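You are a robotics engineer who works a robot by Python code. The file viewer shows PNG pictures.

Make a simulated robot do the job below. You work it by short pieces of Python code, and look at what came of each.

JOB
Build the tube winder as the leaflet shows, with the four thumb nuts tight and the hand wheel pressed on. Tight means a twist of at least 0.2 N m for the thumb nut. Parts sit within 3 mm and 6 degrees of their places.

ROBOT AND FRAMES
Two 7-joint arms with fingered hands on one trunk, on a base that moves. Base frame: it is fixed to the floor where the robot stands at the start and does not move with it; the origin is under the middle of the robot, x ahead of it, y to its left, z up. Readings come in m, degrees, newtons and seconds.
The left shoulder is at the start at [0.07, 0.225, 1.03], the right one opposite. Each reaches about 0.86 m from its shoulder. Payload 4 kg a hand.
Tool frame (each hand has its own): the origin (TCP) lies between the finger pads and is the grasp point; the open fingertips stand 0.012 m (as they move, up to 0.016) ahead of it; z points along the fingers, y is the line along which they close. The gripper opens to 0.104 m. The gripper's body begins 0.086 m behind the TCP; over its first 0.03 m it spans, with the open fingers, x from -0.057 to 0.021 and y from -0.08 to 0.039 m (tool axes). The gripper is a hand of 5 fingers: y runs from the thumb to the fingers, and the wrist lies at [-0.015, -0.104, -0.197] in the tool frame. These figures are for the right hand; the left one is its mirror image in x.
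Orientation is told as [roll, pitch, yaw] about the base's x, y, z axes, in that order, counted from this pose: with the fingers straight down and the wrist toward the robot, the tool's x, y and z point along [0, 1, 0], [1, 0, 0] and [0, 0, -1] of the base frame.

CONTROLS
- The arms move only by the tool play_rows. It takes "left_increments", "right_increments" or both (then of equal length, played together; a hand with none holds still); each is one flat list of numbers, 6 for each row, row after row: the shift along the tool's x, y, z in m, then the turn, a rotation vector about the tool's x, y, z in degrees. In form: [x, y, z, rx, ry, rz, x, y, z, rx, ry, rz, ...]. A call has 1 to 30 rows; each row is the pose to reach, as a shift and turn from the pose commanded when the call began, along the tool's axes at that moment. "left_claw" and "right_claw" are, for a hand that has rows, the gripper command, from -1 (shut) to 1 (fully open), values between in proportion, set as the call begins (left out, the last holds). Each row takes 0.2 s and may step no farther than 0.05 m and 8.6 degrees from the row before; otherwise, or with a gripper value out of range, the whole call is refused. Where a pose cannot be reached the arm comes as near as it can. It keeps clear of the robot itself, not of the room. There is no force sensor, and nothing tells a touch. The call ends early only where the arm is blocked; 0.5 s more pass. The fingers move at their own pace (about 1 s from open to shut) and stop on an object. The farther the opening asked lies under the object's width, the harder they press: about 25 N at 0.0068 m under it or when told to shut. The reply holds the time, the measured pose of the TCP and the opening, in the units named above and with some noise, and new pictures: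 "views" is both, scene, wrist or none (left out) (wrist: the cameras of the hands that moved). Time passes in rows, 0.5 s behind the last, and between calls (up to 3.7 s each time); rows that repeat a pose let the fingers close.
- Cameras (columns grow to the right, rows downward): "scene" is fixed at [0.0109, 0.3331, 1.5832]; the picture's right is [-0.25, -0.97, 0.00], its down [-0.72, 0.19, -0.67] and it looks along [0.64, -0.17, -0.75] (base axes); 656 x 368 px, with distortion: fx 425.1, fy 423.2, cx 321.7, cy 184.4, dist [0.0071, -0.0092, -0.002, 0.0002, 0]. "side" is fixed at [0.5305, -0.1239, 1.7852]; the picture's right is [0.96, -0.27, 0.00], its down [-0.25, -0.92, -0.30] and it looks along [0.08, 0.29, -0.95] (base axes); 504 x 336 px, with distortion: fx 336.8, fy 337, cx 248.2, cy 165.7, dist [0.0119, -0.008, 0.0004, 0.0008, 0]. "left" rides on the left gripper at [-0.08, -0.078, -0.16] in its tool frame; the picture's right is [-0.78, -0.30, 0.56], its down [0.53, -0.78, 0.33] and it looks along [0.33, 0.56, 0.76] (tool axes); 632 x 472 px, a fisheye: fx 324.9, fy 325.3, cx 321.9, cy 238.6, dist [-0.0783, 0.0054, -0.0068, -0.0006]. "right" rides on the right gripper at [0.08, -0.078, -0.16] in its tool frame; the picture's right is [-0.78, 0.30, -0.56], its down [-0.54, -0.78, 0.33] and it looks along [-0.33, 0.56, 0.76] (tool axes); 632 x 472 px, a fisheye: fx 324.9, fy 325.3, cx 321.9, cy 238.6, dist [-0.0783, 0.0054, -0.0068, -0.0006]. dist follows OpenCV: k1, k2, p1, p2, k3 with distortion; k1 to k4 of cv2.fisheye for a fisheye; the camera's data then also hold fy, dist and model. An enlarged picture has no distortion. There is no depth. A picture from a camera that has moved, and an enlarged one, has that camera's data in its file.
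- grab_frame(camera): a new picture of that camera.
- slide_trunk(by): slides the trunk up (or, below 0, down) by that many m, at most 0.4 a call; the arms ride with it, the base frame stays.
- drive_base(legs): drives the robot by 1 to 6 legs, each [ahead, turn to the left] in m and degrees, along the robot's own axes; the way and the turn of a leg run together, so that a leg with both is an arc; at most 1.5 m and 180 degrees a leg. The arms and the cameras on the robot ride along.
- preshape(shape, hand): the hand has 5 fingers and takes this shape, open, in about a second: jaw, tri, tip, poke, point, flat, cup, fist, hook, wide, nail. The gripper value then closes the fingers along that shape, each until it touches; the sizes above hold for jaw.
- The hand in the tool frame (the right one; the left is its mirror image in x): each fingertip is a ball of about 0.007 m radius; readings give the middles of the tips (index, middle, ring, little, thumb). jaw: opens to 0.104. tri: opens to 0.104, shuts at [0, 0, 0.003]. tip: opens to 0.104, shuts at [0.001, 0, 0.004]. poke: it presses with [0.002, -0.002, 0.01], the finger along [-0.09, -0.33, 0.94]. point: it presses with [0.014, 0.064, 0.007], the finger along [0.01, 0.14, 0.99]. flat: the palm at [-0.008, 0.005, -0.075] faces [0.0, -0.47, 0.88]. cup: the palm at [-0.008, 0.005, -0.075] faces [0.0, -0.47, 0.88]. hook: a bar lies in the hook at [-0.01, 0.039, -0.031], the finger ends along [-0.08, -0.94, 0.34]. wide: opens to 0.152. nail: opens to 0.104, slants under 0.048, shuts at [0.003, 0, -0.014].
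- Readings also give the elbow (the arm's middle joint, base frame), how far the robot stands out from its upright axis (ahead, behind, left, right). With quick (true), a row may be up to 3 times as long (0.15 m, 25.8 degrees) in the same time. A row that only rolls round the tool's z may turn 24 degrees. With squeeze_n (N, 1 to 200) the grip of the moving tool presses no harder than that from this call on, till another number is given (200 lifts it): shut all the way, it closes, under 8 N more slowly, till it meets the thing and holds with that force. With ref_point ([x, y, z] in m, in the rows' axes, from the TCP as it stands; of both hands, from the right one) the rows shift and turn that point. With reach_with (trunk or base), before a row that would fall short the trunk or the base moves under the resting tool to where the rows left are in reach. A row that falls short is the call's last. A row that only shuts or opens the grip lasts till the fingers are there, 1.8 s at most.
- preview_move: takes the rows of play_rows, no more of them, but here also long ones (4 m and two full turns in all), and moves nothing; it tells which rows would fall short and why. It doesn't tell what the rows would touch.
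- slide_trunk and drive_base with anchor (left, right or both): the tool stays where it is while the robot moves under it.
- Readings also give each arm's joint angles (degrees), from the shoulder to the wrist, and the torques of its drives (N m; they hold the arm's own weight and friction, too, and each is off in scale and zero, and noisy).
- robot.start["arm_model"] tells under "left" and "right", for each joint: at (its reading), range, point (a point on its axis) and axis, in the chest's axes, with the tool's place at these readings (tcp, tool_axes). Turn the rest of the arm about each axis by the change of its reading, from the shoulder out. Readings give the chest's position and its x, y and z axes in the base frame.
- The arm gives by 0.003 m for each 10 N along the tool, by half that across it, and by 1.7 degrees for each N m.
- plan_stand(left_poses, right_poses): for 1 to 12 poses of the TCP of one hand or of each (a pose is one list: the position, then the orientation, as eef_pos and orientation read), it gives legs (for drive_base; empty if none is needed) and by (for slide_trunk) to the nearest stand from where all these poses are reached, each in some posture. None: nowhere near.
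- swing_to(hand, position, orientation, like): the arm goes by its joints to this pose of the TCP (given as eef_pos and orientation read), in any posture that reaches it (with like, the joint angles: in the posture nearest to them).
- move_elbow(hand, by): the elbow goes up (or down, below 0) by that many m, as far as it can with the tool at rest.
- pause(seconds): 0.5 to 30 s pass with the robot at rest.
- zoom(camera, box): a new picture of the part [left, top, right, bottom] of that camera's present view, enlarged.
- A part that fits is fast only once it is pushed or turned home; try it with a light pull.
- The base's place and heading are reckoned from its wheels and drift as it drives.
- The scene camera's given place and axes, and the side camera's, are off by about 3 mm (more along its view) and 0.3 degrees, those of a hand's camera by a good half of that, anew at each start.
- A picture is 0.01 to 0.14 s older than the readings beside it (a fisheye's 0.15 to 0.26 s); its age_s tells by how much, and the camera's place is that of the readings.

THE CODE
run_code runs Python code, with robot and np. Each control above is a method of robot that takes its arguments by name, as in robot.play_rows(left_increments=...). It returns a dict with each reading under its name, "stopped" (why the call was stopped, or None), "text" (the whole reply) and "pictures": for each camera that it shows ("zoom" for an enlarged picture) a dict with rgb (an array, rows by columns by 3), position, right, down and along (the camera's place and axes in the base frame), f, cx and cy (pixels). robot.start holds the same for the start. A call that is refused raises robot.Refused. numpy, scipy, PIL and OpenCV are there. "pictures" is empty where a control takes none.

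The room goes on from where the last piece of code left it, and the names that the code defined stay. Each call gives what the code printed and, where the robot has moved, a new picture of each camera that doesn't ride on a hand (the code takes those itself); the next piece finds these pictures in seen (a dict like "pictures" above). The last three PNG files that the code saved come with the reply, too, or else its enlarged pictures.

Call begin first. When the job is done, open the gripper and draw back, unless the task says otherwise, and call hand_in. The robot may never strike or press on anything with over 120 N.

Request:
begin()

```text
The code runs in /workdir/runs/start0.
time: 0.0
left_eef_pos: [0.5188, 0.2243, 0.954]
left_orientation: [0.0, 0.0, 0.0]
left_finger_gap: 0.1037
left_shape: jaw
left_fingertips: [[-0.006, 0.0586, 0.0031], [0.0109, 0.0589, 0.0039], [0.0275, 0.0603, 0.0], [0.0436, 0.0572, -0.0187], [-0.0005, -0.0588, 0.0021]]
left_joint angles: [62.4, 38.8, -28.4, 117.9, 50.9, -115.2, 43.3]
left_joint torques: [13.98, 2.63, 4.69, 1.5, -0.44, 0.6, 0.01]
left_elbow: [0.3081, 0.4227, 0.9238]
right_eef_pos: [0.5324, -0.2889, 0.9559]
right_orientation: [0.0, 0.0, 0.1]
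right_finger_gap: 0.1036
right_shape: jaw
right_fingertips: [[0.006, 0.0579, 0.0036], [-0.0117, 0.0588, 0.0047], [-0.0283, 0.0592, 0.0005], [-0.043, 0.0569, -0.019], [0.0006, -0.0586, 0.0026]]
right_joint angles: [56.5, 39.9, -16.2, 113.1, 48.1, -115.1, 29.7]
right_joint torques: [13.9, 4.23, 4.23, 1.78, -0.33, 0.57, 0.05]
right_elbow: [0.2932, -0.431, 0.9058]
trunk travel left (down, up): [-0.525, 0.415]
robot x, y, heading: [0.0008, -0.0004, 0.1]
stands out: [0.608, 0.27, 0.503, 0.511]
chest position: [0.0002, -0.0001, 1.0309]
chest axes: [[1.0, 0.0, -0.0002], [0.0, 1.0, 0.0], [0.0002, 0.0, 1.0]]
at 0 s; pictures: scene, side
```

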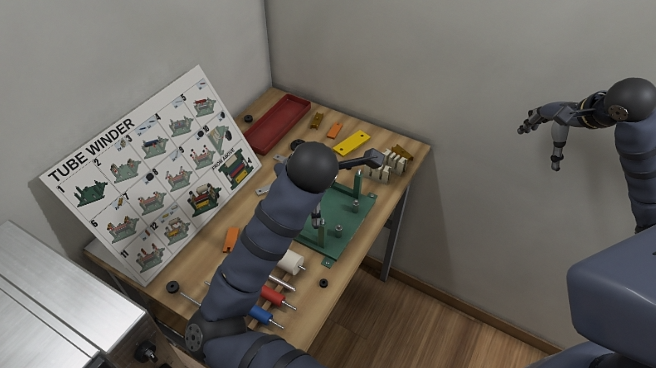

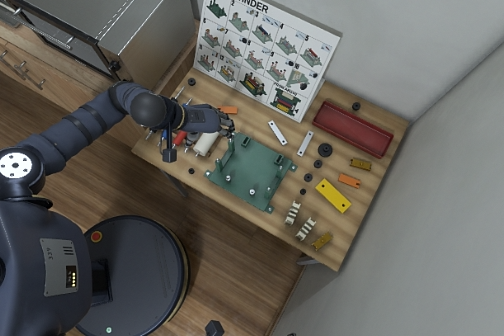

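```python
import time
from PIL import Image
print(robot.start.keys())
print(robot.start['arm_model'])
r=robot.zoom(camera='scene', box=[30,55,270,295]); print(r['text']); Image.fromarray(r['pictures']['zoom']['rgb']).save('a.png'); print({k:v for k,v in r['pictures']['zoom'].items() if k!='rgb'}, r['pictures']['zoom']['rgb'].shape)
r=robot.zoom(camera='side', box=[185,0,350,130]); Image.fromarray(r['pictures']['zoom']['rgb']).save('b.png')
r=robot.zoom(camera='side', box=[130,70,410,280]); Image.fromarray(r['pictures']['zoom']['rgb']).save('c.png')
```

```text
dict_keys(['stopped', 'text', 'time', 'left_eef_pos', 'left_orientation', 'left_finger_gap', 'left_shape', 'left_fingertips', 'left_joint angles', 'left_joint torques', 'left_elbow', 'right_eef_pos', 'right_orientation', 'right_finger_gap', 'right_shape', 'right_fingertips', 'right_joint angles', 'right_joint torques', 'right_elbow', 'trunk travel left (down, up)', 'robot x, y, heading', 'stands out', 'chest position', 'chest axes', 'pictures', 'arm_model'])
{'left': {'at': [62.42, 38.81, -28.41, 117.89, 50.87, -115.16, 43.31], 'range': [[-66.0, 170.0], [-23.0, 147.0], [-147.0, 147.0], [2.0, 144.0], [-164.0, 164.0], [-115.0, 115.0], [-172.0, 172.0]], 'point': [[0.0698, 0.155, 0.0001], [0.0698, 0.225, 0.0001], [0.1382, 0.2871, -0.0356], [0.3112, 0.4244, -0.1061], [0.3565, 0.3705, -0.0335], [0.4135, 0.2396, 0.1216], [0.4466, 0.2396, 0.0777]], 'axis': [[0.0, -1.0, 0.0], [0.4629, 0.0, 0.8864], [-0.6907, -0.6268, 0.3607], [0.2685, -0.6854, -0.6769], [-0.2703, 0.6209, -0.7358], [-0.5477, -0.7277, -0.4128], [-0.6017, -0.0002, 0.7987]], 'slides': [False, False, False, False, False, False, False], 'tcp': [0.5179, 0.2246, -0.0756], 'tool_axes': [[-0.0001, 1.0, 0.0001], [1.0, 0.0001, -0.0001], [-0.0001, 0.0001, -1.0]]}, 'right':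 {'at': [56.51, 39.91, -16.18, 113.12, 48.07, -115.07, 29.67], 'range': [[-66.0, 170.0], [-23.0, 147.0], [-147.0, 147.0], [2.0, 144.0], [-164.0, 164.0], [-115.0, 115.0], [-172.0, 172.0]], 'point': [[0.0698, -0.155, 0.0001], [0.0698, -0.225, 0.0001], [0.1332, -0.2885, -0.0418], [0.2945, -0.4325, -0.1255], [0.3486, -0.3981, -0.0472], [0.4273, -0.3036, 0.124], [0.4604, -0.3036, 0.0801]], 'axis': [[0.0, -1.0, 0.0], [-0.5517, 0.0, -0.8341], [0.6397, -0.6417, -0.4231], [-0.3602, -0.7366, 0.5724], [0.3733, 0.4485, 0.8121], [0.3953, -0.8688, 0.2981], [0.602, -0.0001, -0.7985]], 'slides': [False, False, False, False, False, False, False], 'tcp': [0.5318, -0.2886, -0.0733], 'tool_axes': [[-0.0001, 1.0, -0.0002], [1.0, 0.0001, 0.0002], [0.0002, -0.0002, -1.0]]}}
1.55 times; it has an f, cx and cy of its own
{'position': array([0.0109, 0.3331, 1.5832]), 'right': array([-0.2514, -0.9679,  0.    ]), 'down': array([-0.7226,  0.1877, -0.6653]), 'along': array([ 0.6439, -0.1672, -0.7466]), 'f': 657.4, 'cx': 523.3, 'cy': 200.4, 'age_s': 0.034} (373, 656, 3)
at 0 s; pictures: a.png, b.png, c.png
```

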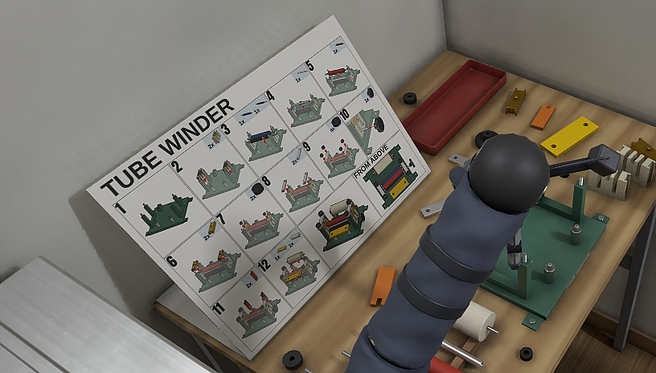

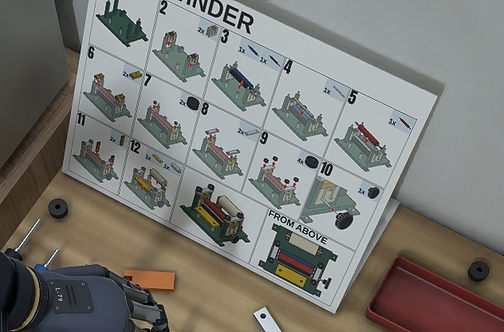

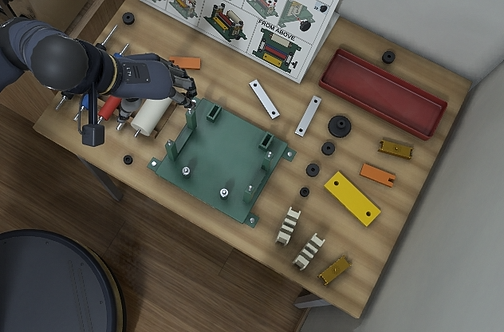

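```python
def Z(cam, box, name=None):
    r=robot.zoom(camera=cam, box=box); p=r['pictures']['zoom']
    if name: Image.fromarray(p['rgb']).save(name)
    return p
a=Z('side',[200,0,284,56]); b=Z('side',[255,10,339,66]); c=Z('side',[195,35,279,91]); d=Z('side',[245,60,329,120])
def mont(ims,name,cols=2,scale=1):
    ims=[i['rgb'] if isinstance(i,dict) else i for i in ims]
    h=max(i.shape[0] for i in ims); w=max(i.shape[1] for i in ims)
    rows=(len(ims)+cols-1)//cols
    M=np.zeros((rows*h,cols*w,3),np.uint8)
    for k,i in enumerate(ims):
        M[(k//cols)*h:(k//cols)*h+i.shape[0],(k%cols)*w:(k%cols)*w+i.shape[1]]=i
    im=Image.fromarray(M)
    if scale!=1: im=im.resize((int(im.width*scale),int(im.height*scale)),Image.LANCZOS)
    im.save(name)
mont([a,b,c,d],'a.png',scale=1.4)
r=robot.grab_frame(camera='left'); Image.fromarray(r['pictures']['left']['rgb']).save('b.png')
print({k:v for k,v in r['pictures']['left'].items() if k!='rgb'})
```

```text
{'position': array([0.4412, 0.1431, 1.1142]), 'right': array([-0.2959, -0.7772, -0.5553]), 'down': array([-0.778 ,  0.5334, -0.3319]), 'along': array([ 0.5543,  0.3339, -0.7625]), 'f': 324.9, 'cx': 321.9, 'cy': 238.6, 'fy': 325.3, 'dist': array([-0.0783,  0.0054, -0.0068, -0.0006]), 'model': 'fisheye', 'age_s': 0.202}
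at 0 s; pictures: a.png, b.png
```

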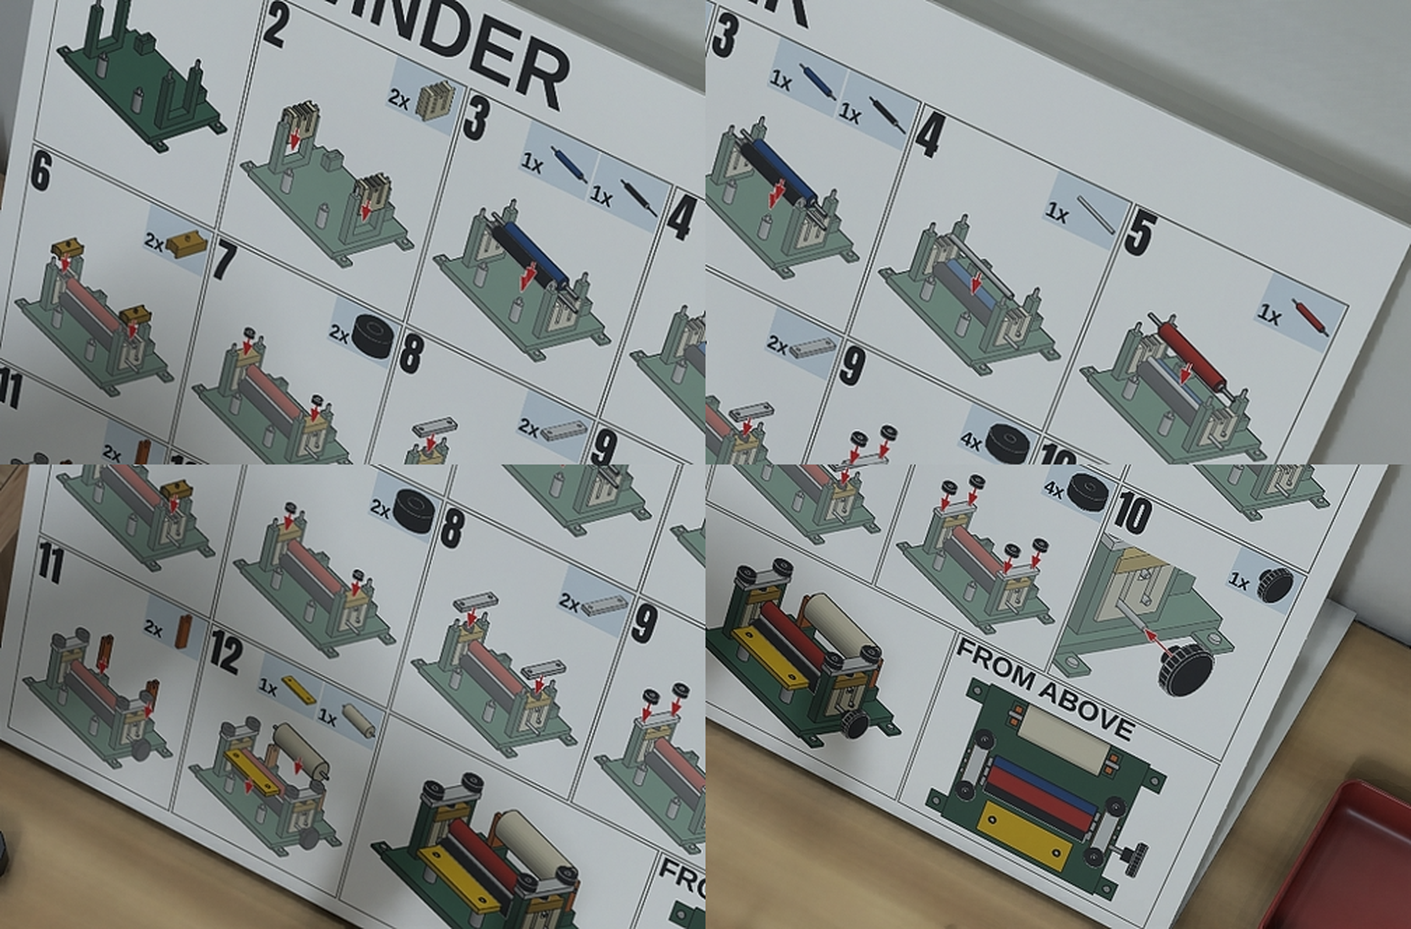

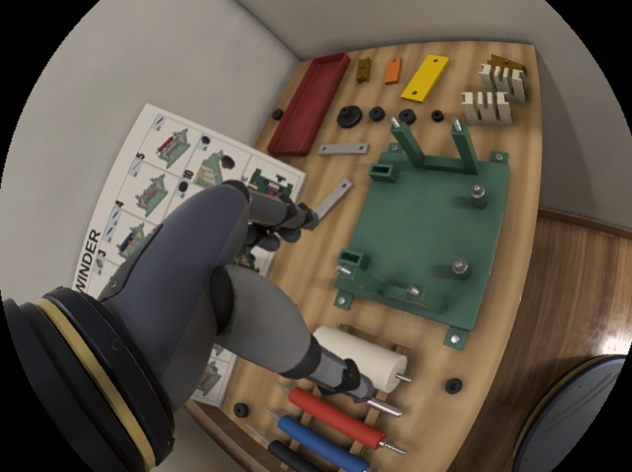

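```python
import cv2
from scipy.spatial.transform import Rotation as Rot
np.set_printoptions(precision=4, suppress=True, linewidth=160)
def ray(p,u,v):
    K=np.array([[p['f'],0,p['cx']],[0,p.get('fy',p['f']),p['cy']],[0,0,1.]])
    pt=np.array([[[u,v]]],float)
    if p.get('model')=='fisheye':
        x,y=cv2.fisheye.undistortPoints(pt,K,np.array(p['dist'],float))[0,0]
    elif 'dist' in p and p['dist'] is not None:
        x,y=cv2.undistortPoints(pt,K,np.array(p['dist'],float))[0,0]
    else:
        x=(u-p['cx'])/p['f']; y=(v-p['cy'])/p.get('fy',p['f'])
    d=x*np.array(p['right'])+y*np.array(p['down'])+np.array(p['along'])
    return np.array(p['position'],float), d/np.linalg.norm(d)
def proj(p,P):
    P=np.atleast_2d(np.array(P,float))-p['position']
    C=np.stack([P@p['right'],P@p['down'],P@p['along']],1)
    K=np.array([[p['f'],0,p['cx']],[0,p.get('fy',p['f']),p['cy']],[0,0,1.]])
    if p.get('model')=='fisheye':
        r=np.hypot(C[:,0],C[:,1]); th=np.arctan2(r,C[:,2]); k=p['dist']
        td=th*(1+k[0]*th**2+k[1]*th**4+k[2]*th**6+k[3]*th**8)
        s=td/np.maximum(r,1e-9)
        return np.stack([K[0,0]*C[:,0]*s+K[0,2],K[1,1]*C[:,1]*s+K[1,2]],1)
    d=np.array(p['dist'],float) if p.get('dist') is not None else np.zeros(5)
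    return cv2.projectPoints(C.reshape(-1,1,3),np.zeros(3),np.zeros(3),K,d)[0].reshape(-1,2)
def onz(p,u,v,z):
    o,d=ray(p,u,v); return o+d*(z-o[2])/d[2]
def tri(obs):
    A=np.zeros((3,3)); b=np.zeros(3); rs=[]
    for p,u,v in obs:
        o,d=ray(p,u,v); M=np.eye(3)-np.outer(d,d); A+=M; b+=M@o; rs.append((o,M))
    X=np.linalg.solve(A,b)
    return X,[round(float(np.linalg.norm(M@(X-o)))*1000,1) for o,M in rs]
def G(cam,name=None):
    p=robot.grab_frame(camera=cam)['pictures'][cam]
    if name: Image.fromarray(p['rgb']).save(name)
    return p
S0=robot.start['pictures']['side']; C0=robot.start['pictures']['scene']; L0=G('left')
print({k:v for k,v in S0.items() if k!='rgb'})
print(tri([(S0,337,271),(C0,432,146),(L0,534,44)]))
print(tri([(S0,410,123),(C0,274,88),(L0,300,62)]))
print(tri([(S0,191,171),(C0,323,283),(L0,453,385)]))
a=Z('side',[270,130,354,186]); b=Z('side',[300,150,384,206]); c=Z('side',[265,195,349,251]); d=Z('side',[200,125,310,215])
mont([a,b,c,d],'a.png',scale=1.4)
a=Z('left',[300,30,560,200]); b=Z('left',[310,110,540,360]); c=Z('left',[220,300,480,472]); d=Z('left',[440,40,550,140])
mont([a,b,c,d],'b.png',scale=1.2)
```

```text
{'position': array([ 0.5305, -0.1239,  1.7852]), 'right': array([ 0.9639, -0.2664,  0.    ]), 'down': array([-0.2542, -0.9197, -0.2993]), 'along': array([ 0.0797,  0.2885, -0.9542]), 'f': 336.8, 'cx': 248.2, 'cy': 165.7, 'fy': 337.0, 'dist': array([ 0.0119, -0.008 ,  0.0004,  0.0008,  0.    ]), 'model': 'radial', 'age_s': 0.038}
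(array([ 0.7777, -0.1889,  0.7657]), [1.3, 3.6, 2.4])
(array([1.1746, 0.1884, 0.7571]), [1.4, 4.2, 3.8])
(array([0.4392, 0.2161, 0.7662]), [2.4, 3.0, 2.1])
at 0 s; pictures: a.png, b.png
```

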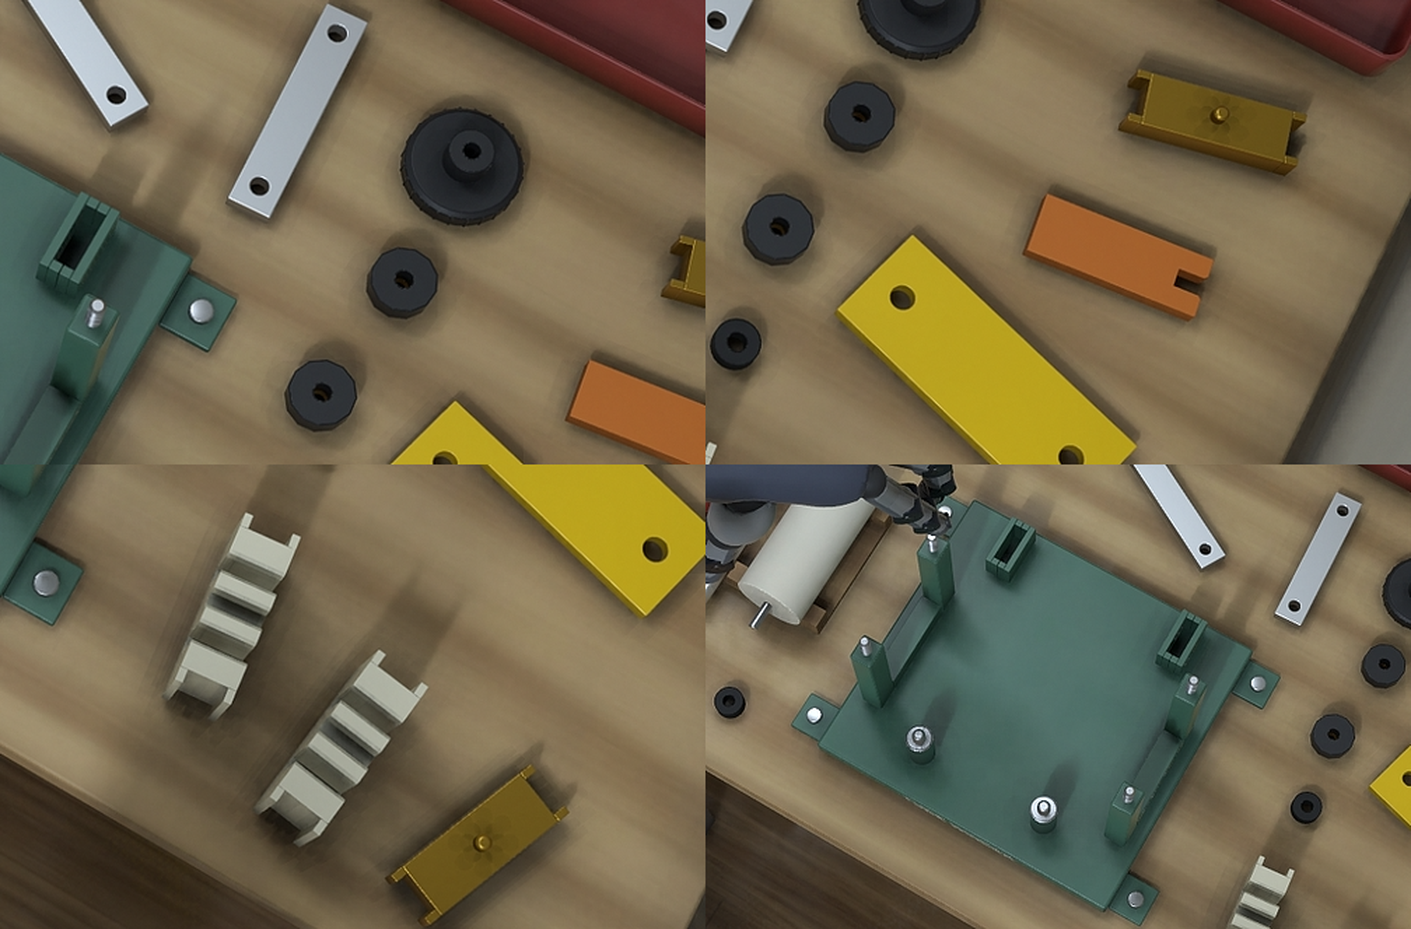

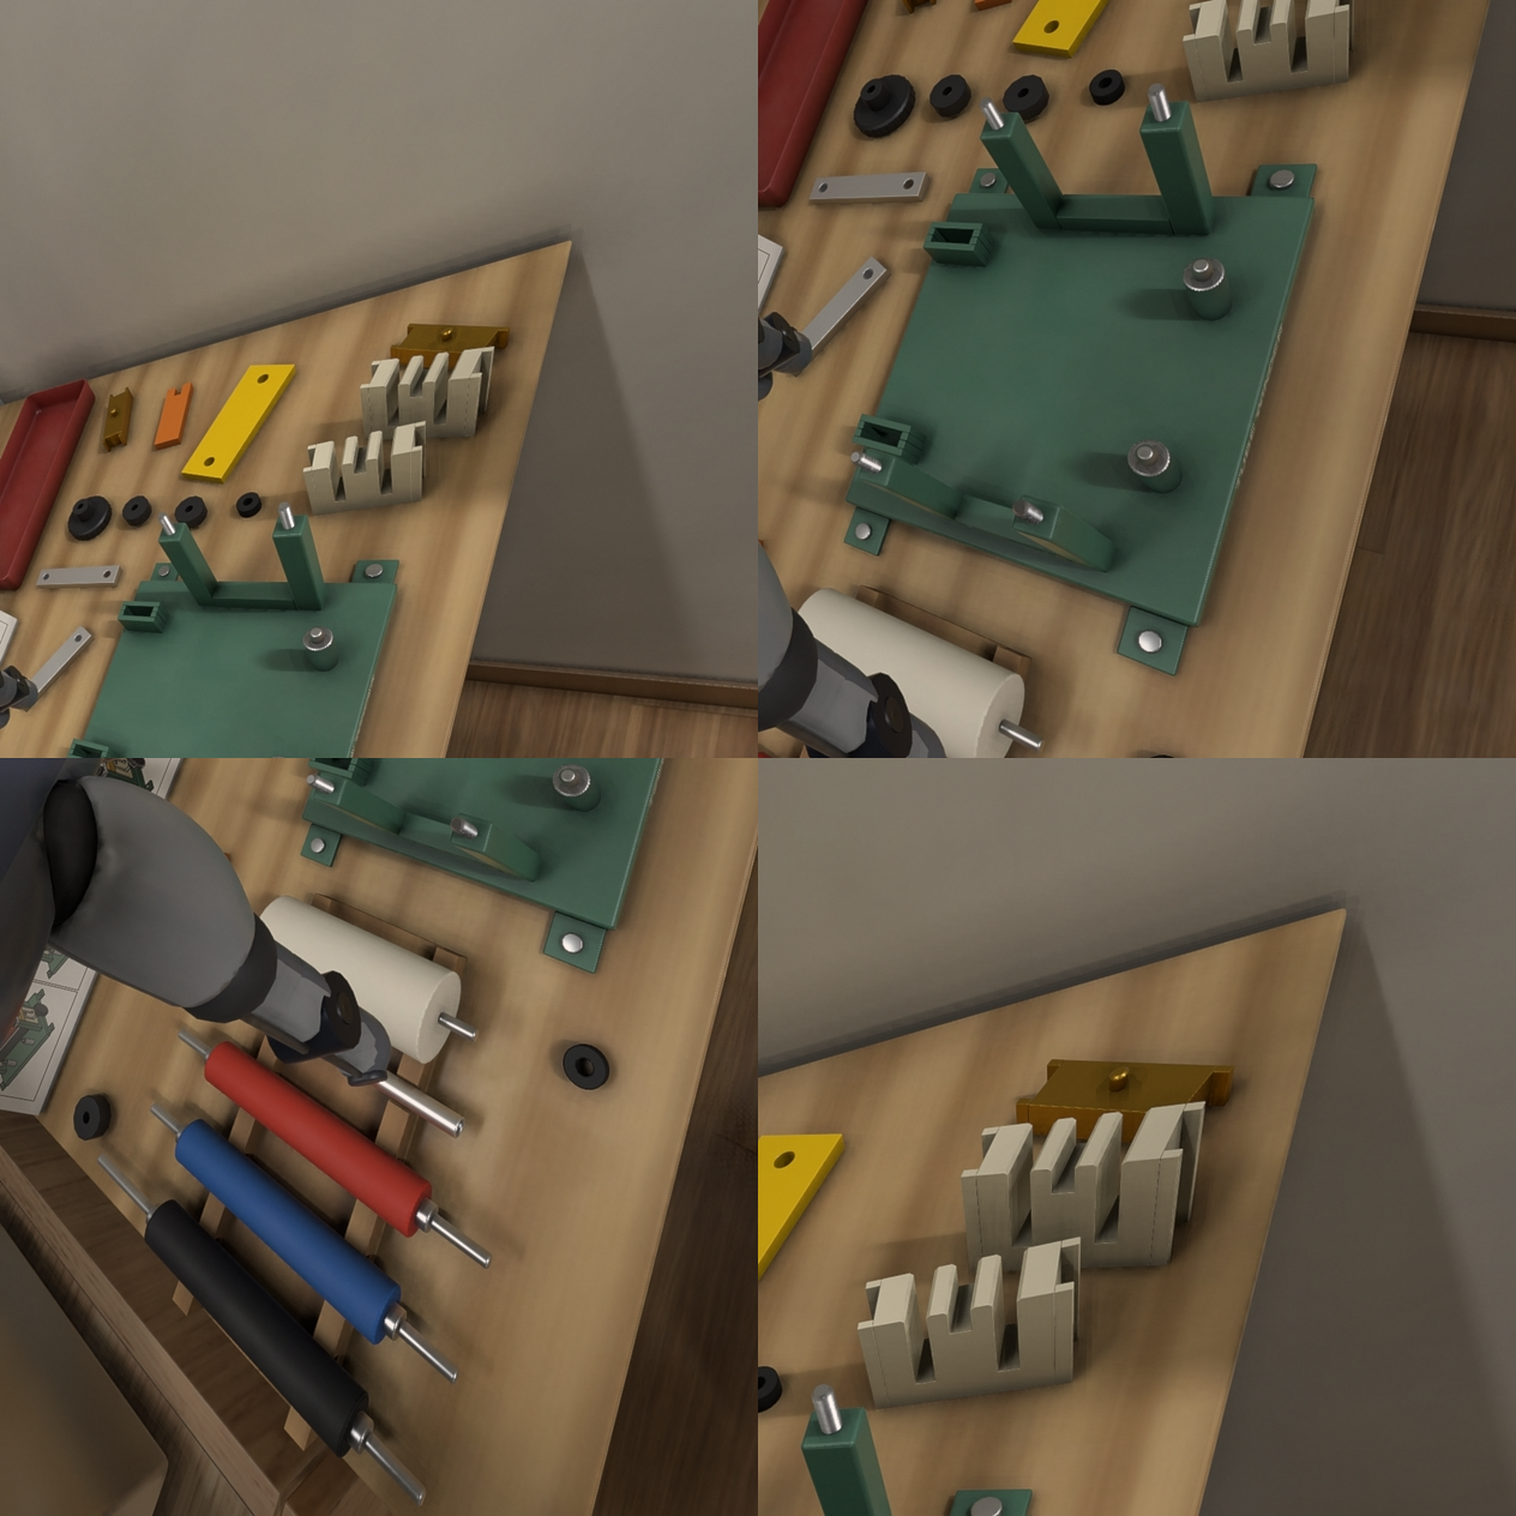

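```python
ZT=0.757
for nm,uv in dict(FR=(337,271),BR=(410,123),FL=(132,151),bolt1=(252,221),bolt2=(213,171)).items(): print(nm,onz(S0,*uv,ZT))
def ortho(p,center,ang,size,z,res=0.001,grid=0.05):
    # picture: up = direction ang ; right = ang-90
    n=np.array([np.cos(np.radians(ang)),np.sin(np.radians(ang)),0]); r=np.array([n[1],-n[0],0])
    W=int(size[0]/res); H=int(size[1]/res)
    uu,vv=np.meshgrid((np.arange(W)-W/2)*res,(H/2-np.arange(H))*res)
    P=np.array([center[0],center[1],z])+uu[...,None]*r+vv[...,None]*n
    q=proj(p,P.reshape(-1,3)).reshape(H,W,2).astype(np.float32)
    im=cv2.remap(p['rgb'],q[...,0],q[...,1],cv2.INTER_CUBIC)
    return im
im=ortho(S0,(0.4,0.15),44,(1.6,1.6),ZT,res=0.0015)
Image.fromarray(im).save('a.png')
c=Z('side',[120,60,260,190]);Image.fromarray(c['rgb']).save('b.png')
```

```text
FR [ 0.7797 -0.1908  0.757 ]
BR [1.1737 0.1872 0.757 ]
FL [0.2665 0.3355 0.757 ]
bolt1 [0.5806 0.0141 0.757 ]
bolt2 [0.5036 0.1998 0.757 ]
at 0 s; pictures: a.png, b.png
```

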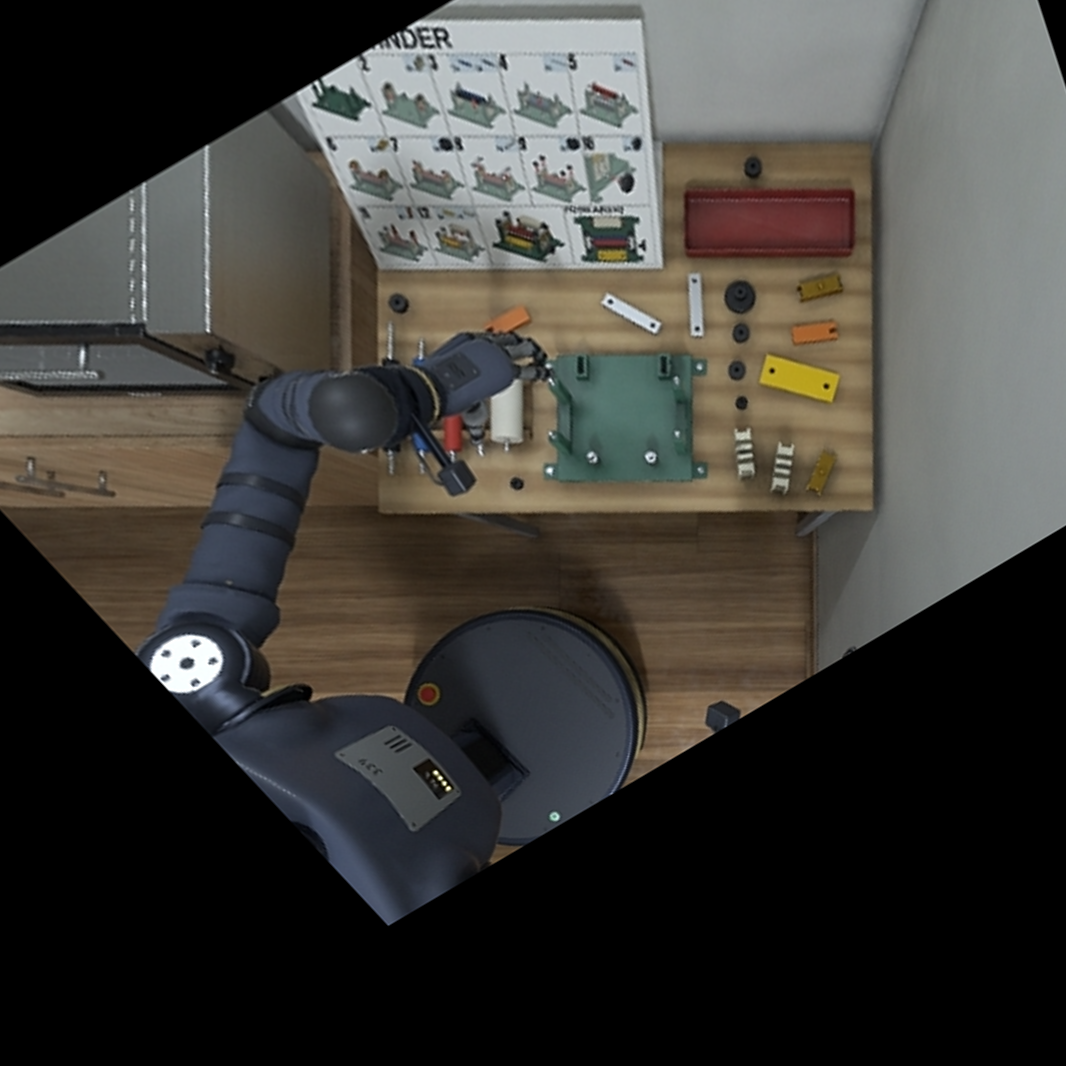

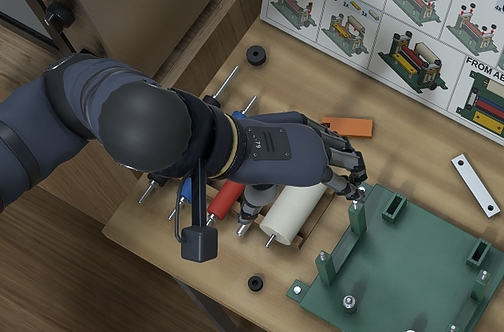

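```python
AM=robot.start['arm_model']
R0=np.array([[0,1,0],[1,0,0],[0,0,-1.]]).T
def rpy2R(o): return Rot.from_euler('xyz',o,degrees=True).as_matrix()@R0
def R2rpy(R): return Rot.from_matrix(R@R0.T).as_euler('xyz',degrees=True)
def rv(ax,deg):
    ax=np.array(ax,float); return Rot.from_rotvec(ax/np.linalg.norm(ax)*np.radians(deg)).as_matrix()
def fk(h,q,full=False):
    m=AM[h]; R=np.eye(3); t=np.zeros(3); pts=[]; axs=[]
    for i in range(7):
        a=np.array(m['axis'][i]); p=np.array(m['point'][i])
        pts.append(R@p+t); axs.append(R@a)
        Ri=rv(a,q[i]-m['at'][i]); t=t+R@(p-Ri@p); R=R@Ri
    P=R@np.array(m['tcp'])+t; Rt=R@np.array(m['tool_axes']).T
    return (P,Rt,np.array(pts),np.array(axs)) if full else (P,Rt)
for h in AM:
    P,Rt,pts,axs=fk(h,AM[h]['at'],True)
    print(h,np.linalg.norm(pts[3]-pts[1]),np.linalg.norm(pts[5]-pts[3]),Rt.T@(pts[5]-P),Rt.T@axs[6])
P,Rt,pts,axs=fk('left',[0,0,0,2,0,0,0],True);print(pts,axs,P,Rt)
r=robot.preview_move(left_increments=[0,0,-0.1,0,0,0]); print(r['text'])
r=robot.preview_move(left_increments=[0,0,0,0,0,90,0,0,0,0,0,170]); print(r['text'])
r=robot.preview_move(left_increments=[0,0,0,0,0,-45,0,0,0,0,0,-90]); print(r['text']); print(r.keys())
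```

```text
left 0.3306248024574079 0.3105859301385045 [ 0.015  -0.1044 -0.1972] [-0.0001 -0.6018 -0.7986]
right 0.33063832203784244 0.3106465837571693 [-0.015  -0.1045 -0.1973] [-0.      0.6018  0.7986]
[[ 0.0698  0.155   0.0001]
 [ 0.0698  0.225   0.0001]
 [ 0.0698  0.225  -0.0989]
 [ 0.0899  0.225  -0.3299]
 [ 0.0733  0.225  -0.4297]
 [ 0.0807  0.225  -0.6404]
 [ 0.0827  0.225  -0.6953]] [[ 0.     -1.      0.    ]
 [ 1.      0.      0.0001]
 [-0.0001 -0.0001  1.    ]
 [ 0.0001 -1.     -0.0001]
 [-0.0351  0.      0.9994]
 [ 0.     -1.     -0.    ]
 [-0.0351 -0.      0.9994]] [ 0.0532  0.21   -0.8618] [[ 0.0001  0.8193 -0.5734]
 [ 1.     -0.0001  0.    ]
 [-0.     -0.5734 -0.8193]]
every row is in reach
left fingertips at the last pose, as now bent (base frame): [[0.576, 0.219, 1.051], [0.577, 0.236, 1.05], [0.578, 0.253, 1.054], [0.575, 0.268, 1.073], [0.459, 0.225, 1.052]]
every row is in reach
left fingertips at the last pose, as now bent (base frame): [[0.46, 0.22, 0.951], [0.462, 0.204, 0.95], [0.464, 0.187, 0.954], [0.469, 0.172, 0.973], [0.576, 0.235, 0.952]]
every row is in reach
left fingertips at the last pose, as now bent (base frame): [[0.524, 0.283, 0.951], [0.507, 0.284, 0.95], [0.49, 0.285, 0.954], [0.475, 0.282, 0.973], [0.518, 0.166, 0.952]]
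dict_keys(['stopped', 'text', 'every row is in reach', 'left fingertips at the last pose, as now bent (base frame)', 'pictures'])
at 0 s; pictures: scene, side
```

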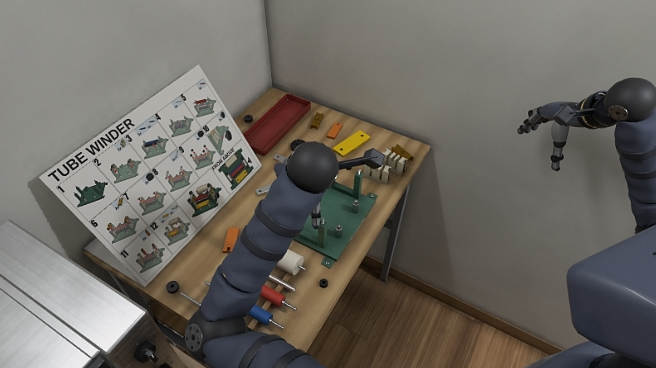

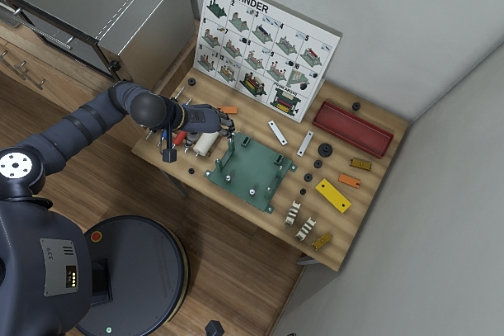

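```python
r=robot.slide_trunk(by=0.15); print(r['text'])
rs=[robot.pause(seconds=0.5) for i in range(8)]
for k in ['left_eef_pos','left_orientation','left_joint angles','left_joint torques','left_finger_gap','chest position']:
    a=np.array([x[k] for x in rs]); print(k,a.mean(0),a.std(0))
gs=[robot.grab_frame(camera='left') for i in range(4)]
print(gs[0].keys(), gs[0]['text'])
for g in gs: print(g['pictures']['left']['position'],g['pictures']['left']['along'])
Image.fromarray(gs[0]['pictures']['left']['rgb']).save('a.png')
G('right','b.png')
```

```text
time: 2.4
left_eef_pos: [0.5185, 0.224, 1.1037]
left_orientation: [0.0, 0.1, 0.0]
left_finger_gap: 0.1037
left_shape: jaw
left_fingertips: [[-0.006, 0.0586, 0.0031], [0.0109, 0.0589, 0.0039], [0.0275, 0.0603, 0.0], [0.0436, 0.0572, -0.0187], [-0.0005, -0.0588, 0.0021]]
left_joint angles: [62.6, 38.8, -28.4, 117.8, 50.9, -115.2, 43.3]
left_joint torques: [14.31, 1.99, 4.73, 1.51, -0.36, 0.52, -0.08]
left_elbow: [0.3117, 0.4239, 1.0715]
right_eef_pos: [0.5329, -0.2874, 1.1057]
right_orientation: [0.0, 0.0, 0.1]
right_finger_gap: 0.1036
right_shape: jaw
right_fingertips: [[0.006, 0.0579, 0.0036], [-0.0117, 0.0588, 0.0047], [-0.0283, 0.0592, 0.0005], [-0.043, 0.0569, -0.019], [0.0006, -0.0586, 0.0026]]
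right_joint angles: [56.6, 40.0, -16.3, 113.1, 48.2, -115.0, 29.7]
right_joint torques: [14.31, 3.74, 4.13, 1.45, -0.25, 0.46, 0.04]
right_elbow: [0.2945, -0.4334, 1.0533]
trunk travel left (down, up): [-0.675, 0.265]
robot x, y, heading: [0.0008, -0.0004, 0.1]
stands out: [0.609, 0.27, 0.503, 0.512]
chest position: [0.0009, -0.001, 1.1787]
chest axes: [[1.0, 0.0, -0.0006], [0.0, 1.0, 0.0], [0.0006, 0.0, 1.0]]
left_eef_pos [0.5182 0.224  1.1041] [0.0001 0.     0.0001]
left_orientation [0. 0. 0.] [0. 0. 0.]
left_joint angles [  62.6      38.8     -28.4     117.8      51.     -115.2625   43.3   ] [0.     0.     0.     0.     0.     0.0484 0.    ]
left_joint torques [13.96    2.5762  4.355   1.4888 -0.4387  0.6638  0.025 ] [0.4331 0.4416 0.1209 0.2747 0.0348 0.0458 0.0292]
left_finger_gap 0.1037 0.0
chest position [ 0.0005 -0.001   1.1787] [0.0001 0.     0.    ]
dict_keys(['stopped', 'text', 'taken', 'pictures']) taken
[0.4406 0.1451 1.2641] [ 0.5552  0.335  -0.7613]
[0.4406 0.1451 1.2641] [ 0.5552  0.335  -0.7613]
[0.4406 0.1451 1.2641] [ 0.5552  0.335  -0.7613]
[0.4406 0.1451 1.2641] [ 0.5552  0.335  -0.7613]
at 6 s; pictures: scene, side, a.png, b.png
```

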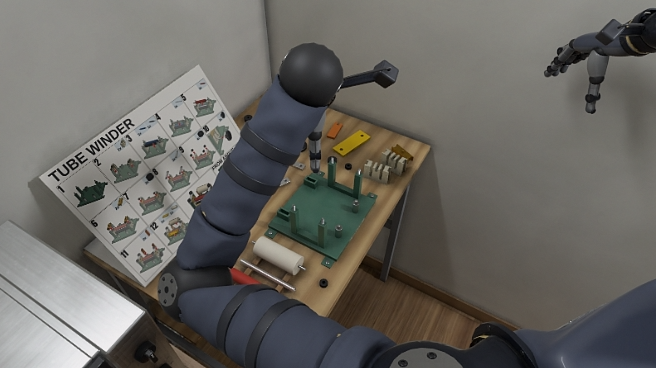

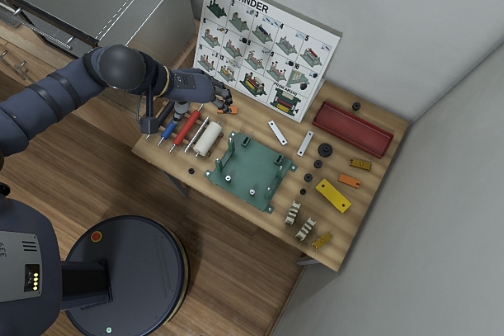

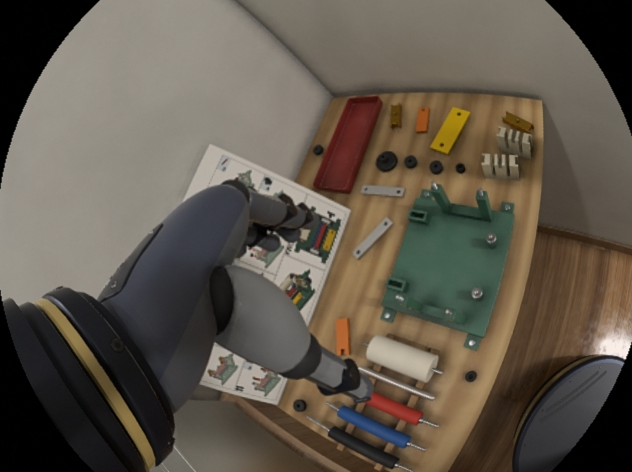

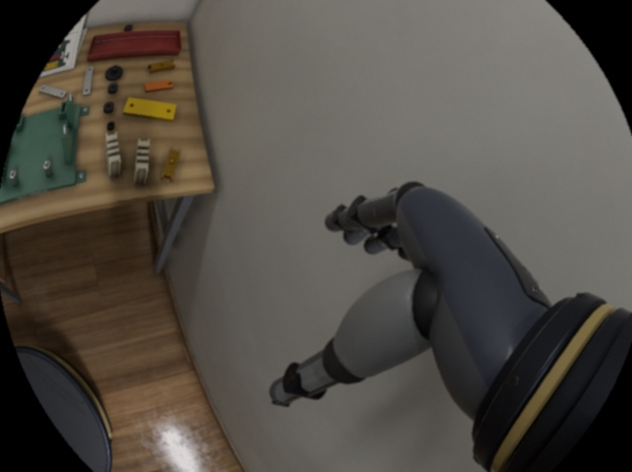

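```python
S1=G('side'); C1=G('scene'); L1=G('left')
a=Z('scene',[0,200,260,368]); b=Z('side',[0,0,220,150]); c=Z('side',[140,95,230,165]); d=Z('left',[230,330,450,472])
mont([a,b,c,d],'a.png',scale=1.2)
A_T=44.2
def UV(A):
    return np.array([np.sin(np.radians(A)),-np.cos(np.radians(A)),0]),np.array([np.cos(np.radians(A)),np.sin(np.radians(A)),0])
U,V=UV(A_T)
def toT(P): P=np.array(P); return np.array([P@U,P@V,P[2]])
def frT(p): return p[0]*U+p[1]*V+np.array([0,0,p[2]])
print(toT(onz(S0,337,271,ZT)),toT(onz(S0,410,123,ZT)),toT(onz(S0,132,151,ZT)))
zs=[a,b,c,d]
```

```text
[0.6804 0.426  0.757 ] [0.6841 0.9719 0.757 ] [-0.0547  0.425   0.757 ]
at 6 s; pictures: a.png
```

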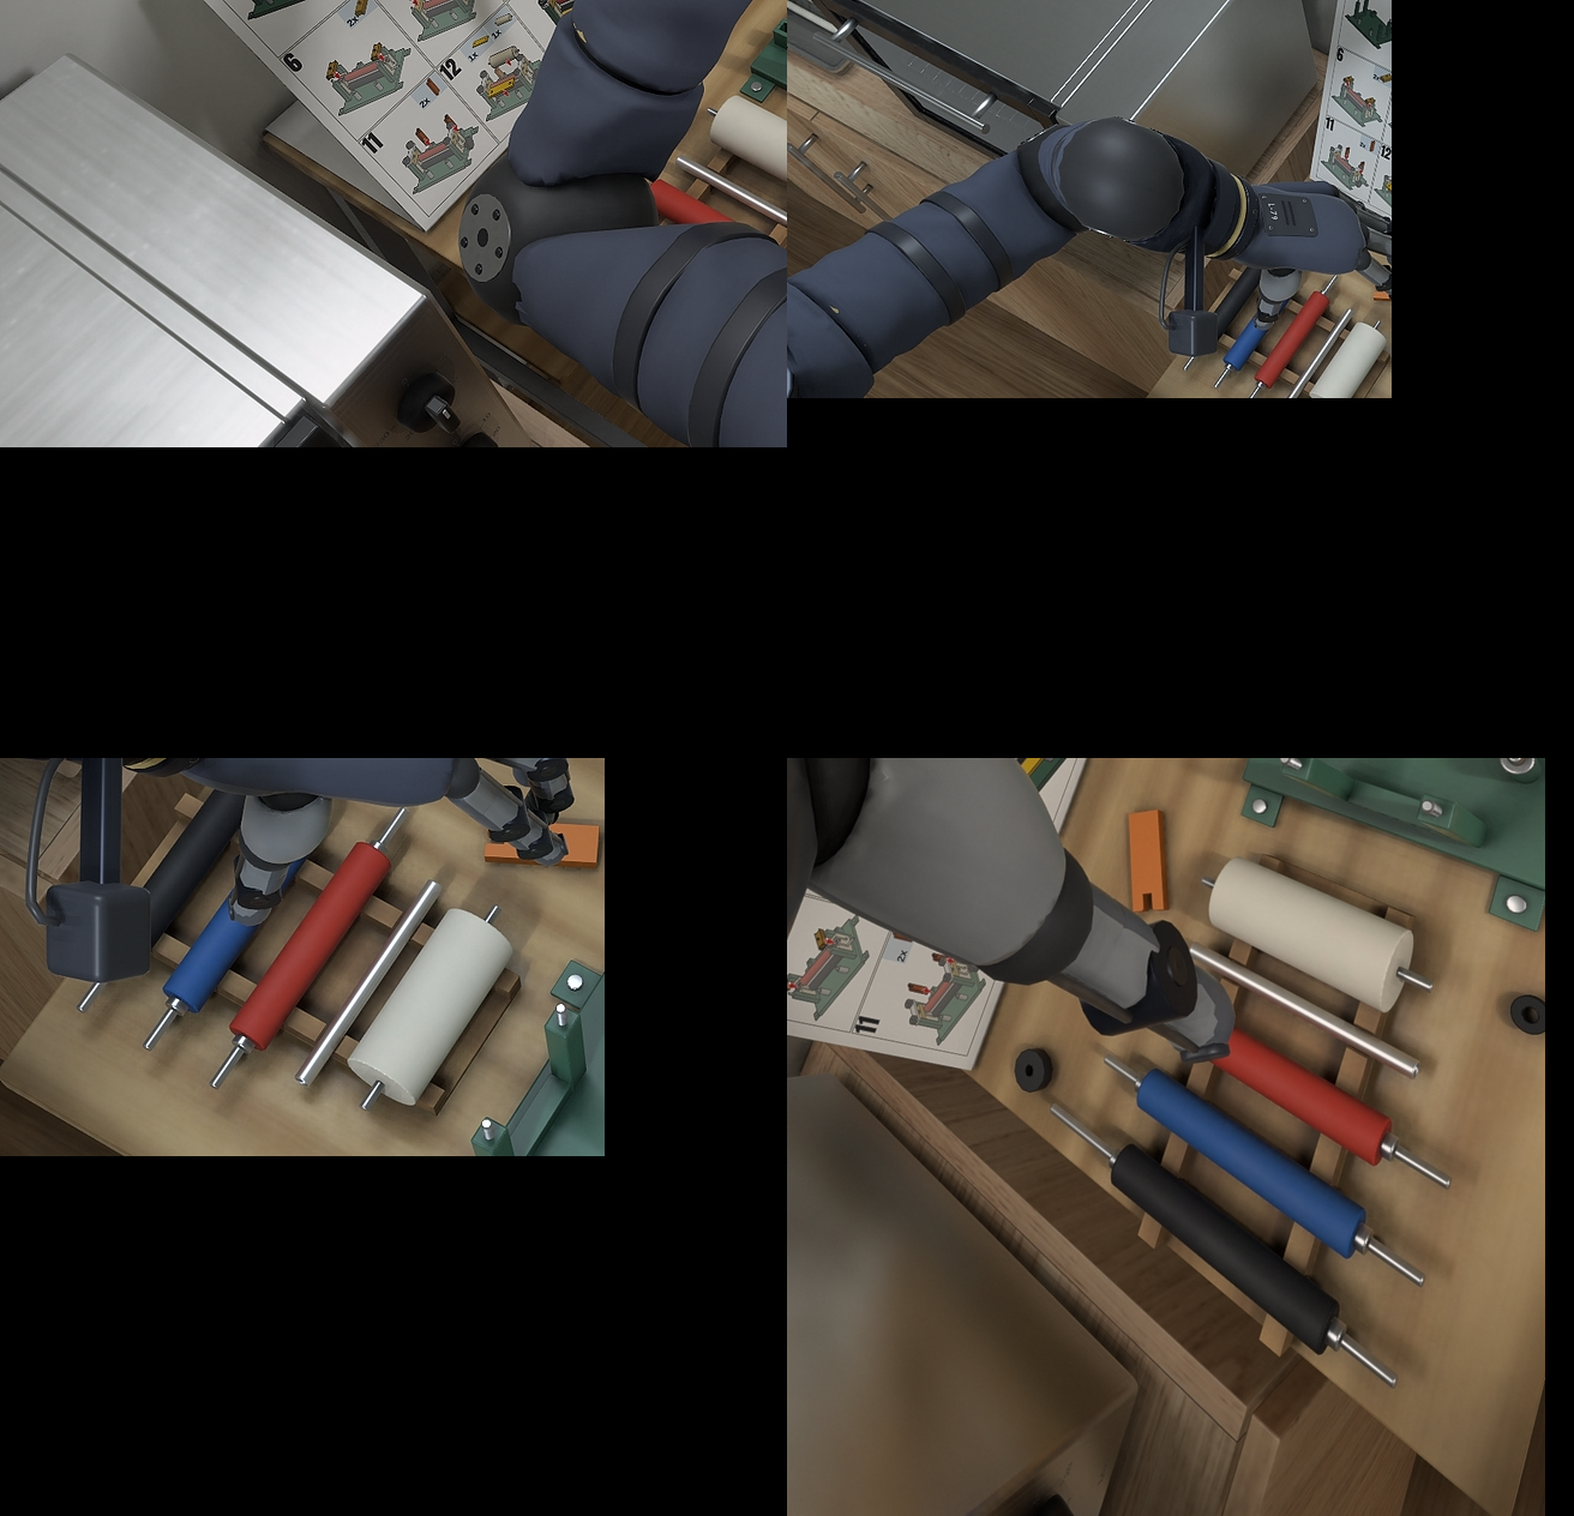

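```python
last={}
cmd={}
def upd(r):
    global last
    last=r; return r
def meas(h,r=None):
    r=r or last
    return np.array(r[h+'_eef_pos'],float), rpy2R(r[h+'_orientation'])
def sync(h=None):
    upd(robot.pause(seconds=0.5))
    for k in ([h] if h else ['left','right']): cmd[k]=meas(k)
def RT(yaw=0,pitch=0,roll=0):
    # orientation given in table frame: yaw 0 => tool y along +v
    return rpy2R([roll,pitch,yaw+A_T])
def rotv(R): return np.degrees(Rot.from_matrix(R).as_rotvec())
def dev(h):
    P,R=meas(h); return (toT(P)-toT(cmd[h][0]))*1000, toT(rotv(R@cmd[h][1].T))
def st(h):
    P,R=meas(h); o=R2rpy(R); o[2]-=A_T; d,a=dev(h)
    return f"{h[0]} T={toT(P)} o={np.round(o,1)} dev={np.round(d,1)} {np.round(a,1)} gap={last[h+'_finger_gap']} q={last[h+'_joint angles']} elb={np.round(toT(last[h+'_elbow']),2)}"
def interp(P0,Ra,P1,Rb,step,astep,minrows=1):
    w=Rot.from_matrix(Ra.T@Rb).as_rotvec()
    n=int(max(minrows,np.ceil(np.linalg.norm(P1-P0)/step-1e-9),np.ceil(np.degrees(np.linalg.norm(w))/astep-1e-9)))
    return [(P0+(P1-P0)*k/n, Ra@Rot.from_rotvec(w*k/n).as_matrix()) for k in range(1,n+1)]
def rows_of(h,poses):
    P0,Ra=cmd[h]; out=[]
    for P,R in poses: out+= list(Ra.T@(P-P0))+list(rotv(Ra.T@R))
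    return [float(x) for x in out]
class Stop(Exception): pass
def play(h,poses,claw=None,sq=None,check=True,**kw):
    for i in range(0,len(poses),30):
        ch=poses[i:i+30]; a={h+'_increments':rows_of(h,ch)}
        if claw is not None and i==0: a[h+'_claw']=float(claw)
        if sq is not None and i==0: a['squeeze_n']=sq
        r=upd(robot.play_rows(**a,**kw))
        cmd[h]=ch[-1]
        d,an=dev(h)
        if r['stopped'] or np.linalg.norm(d)>12 or np.linalg.norm(an)>5:
            print('STOP',r['stopped'],st(h)); print(r['text'][:600])
            if r['stopped']: cmd[h]=meas(h)
            if check: raise Stop(str(r['stopped']))
            return r
    return r
def mv(h,p=None,R=None,d=None,step=0.03,astep=7,claw=None,sq=None,hold=0,check=True,minrows=1):
    P0,Ra=cmd[h]
    P1=frT(p) if p is not None else P0.copy()
    if d is not None: P1=P1+frT(d)
    Rb=Ra if R is None else R
    ps=interp(P0,Ra,P1,Rb,step,astep,minrows); ps+= [ps[-1]]*hold
    return play(h,ps,claw,sq,check)
def prev(h,p,R):
    return robot.preview_move(**{h+'_increments':rows_of(h,[(frT(p),R)])})['text']
LOG=[]
def shot(cam,box=None,name=None):
    p=G(cam) if box is None else Z(cam,box)
    p['cam']=cam
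    if cam in('left','right'): p['eef']=meas(cam); p['cmd']=cmd[cam]; p['q']=last[cam+'_joint angles']
    if name: Image.fromarray(p['rgb']).save(name)
    return p
CAMP={'left':np.array([-0.08,-0.078,-0.16]),'right':np.array([0.08,-0.078,-0.16])}
def camrel(p):
    P,R=p['eef']; return R.T@(p['position']-P), R.T@np.array([p['right'],p['down'],p['along']]).T
sync(); print(st('left')); print(st('right'))
La=shot('left'); print(camrel(La))
mv('left',p=[0.25,0.50,1.08]); print(st('left')); Lb=shot('left'); print(camrel(Lb))
mv('left',p=[0.25,0.50,1.08],R=RT(0)); print(st('left')); Lc=shot('left'); print(camrel(Lc))
mv('left',p=[0.20,0.50,1.08],R=RT(45)); print(st('left')); Ld=shot('left'); print(camrel(Ld))
mont([La,Lb,Lc,Ld],'a.png',scale=1.2)
```

```text
l T=[0.2006 0.5276 1.1042] o=[  0.    0.  -44.2] dev=[0. 0. 0.] [0. 0. 0.] gap=0.1037 q=[62.6, 38.8, -28.4, 117.8, 51.0, -115.3, 43.3] elb=[-0.09  0.52  1.07]
r T=[0.5776 0.1798 1.1058] o=[  0.    0.  -44.1] dev=[0. 0. 0.] [0. 0. 0.] gap=0.1036 q=[56.8, 40.0, -16.3, 113.0, 48.2, -115.1, 29.7] elb=[ 0.52 -0.09  1.05]
(array([-0.0789, -0.0775, -0.1599]), array([[-0.776 ,  0.5345,  0.335 ],
       [-0.2958, -0.7773,  0.5552],
       [ 0.5572,  0.3317,  0.7613]]))
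l T=[0.251  0.5016 1.0783] o=[  0.1   0.1 -44.2] dev=[ 1.   1.6 -1.7] [-0.   0.1 -0. ] gap=0.1037 q=[68.3, 37.5, -44.2, 115.6, 50.5, -107.8, 53.0] elb=[-0.07  0.52  1.09]
(array([-0.0793, -0.0769, -0.1595]), array([[-0.7755,  0.5349,  0.3356],
       [-0.2951, -0.7769,  0.5561],
       [ 0.5582,  0.3321,  0.7603]]))
l T=[0.2496 0.5012 1.0793] o=[0.  0.  0.1] dev=[-0.4  1.2 -0.7] [0.  0.  0.1] gap=0.1037 q=[96.5, 34.8, -80.9, 108.4, 63.6, -115.6, 107.7] elb=[-0.04  0.53  1.22]
(array([-0.0806, -0.0771, -0.161 ]), array([[-0.7767,  0.5336,  0.3345],
       [-0.2976, -0.779 ,  0.552 ],
       [ 0.5551,  0.3291,  0.7638]]))
l T=[0.199  0.5018 1.0803] o=[-0.3  0.  45. ] dev=[-1.   1.8  0.3] [ 0.2 -0.2 -0. ] gap=0.1037 q=[117.9, 30.0, -109.0, 100.6, 96.0, -115.0, 151.6] elb=[-0.03  0.5   1.31]
(array([-0.0812, -0.079 , -0.161 ]), array([[-0.7749,  0.5351,  0.3364],
       [-0.2965, -0.7777,  0.5543],
       [ 0.5582,  0.3298,  0.7613]]))
at 12 s; pictures: scene, side, a.png
```

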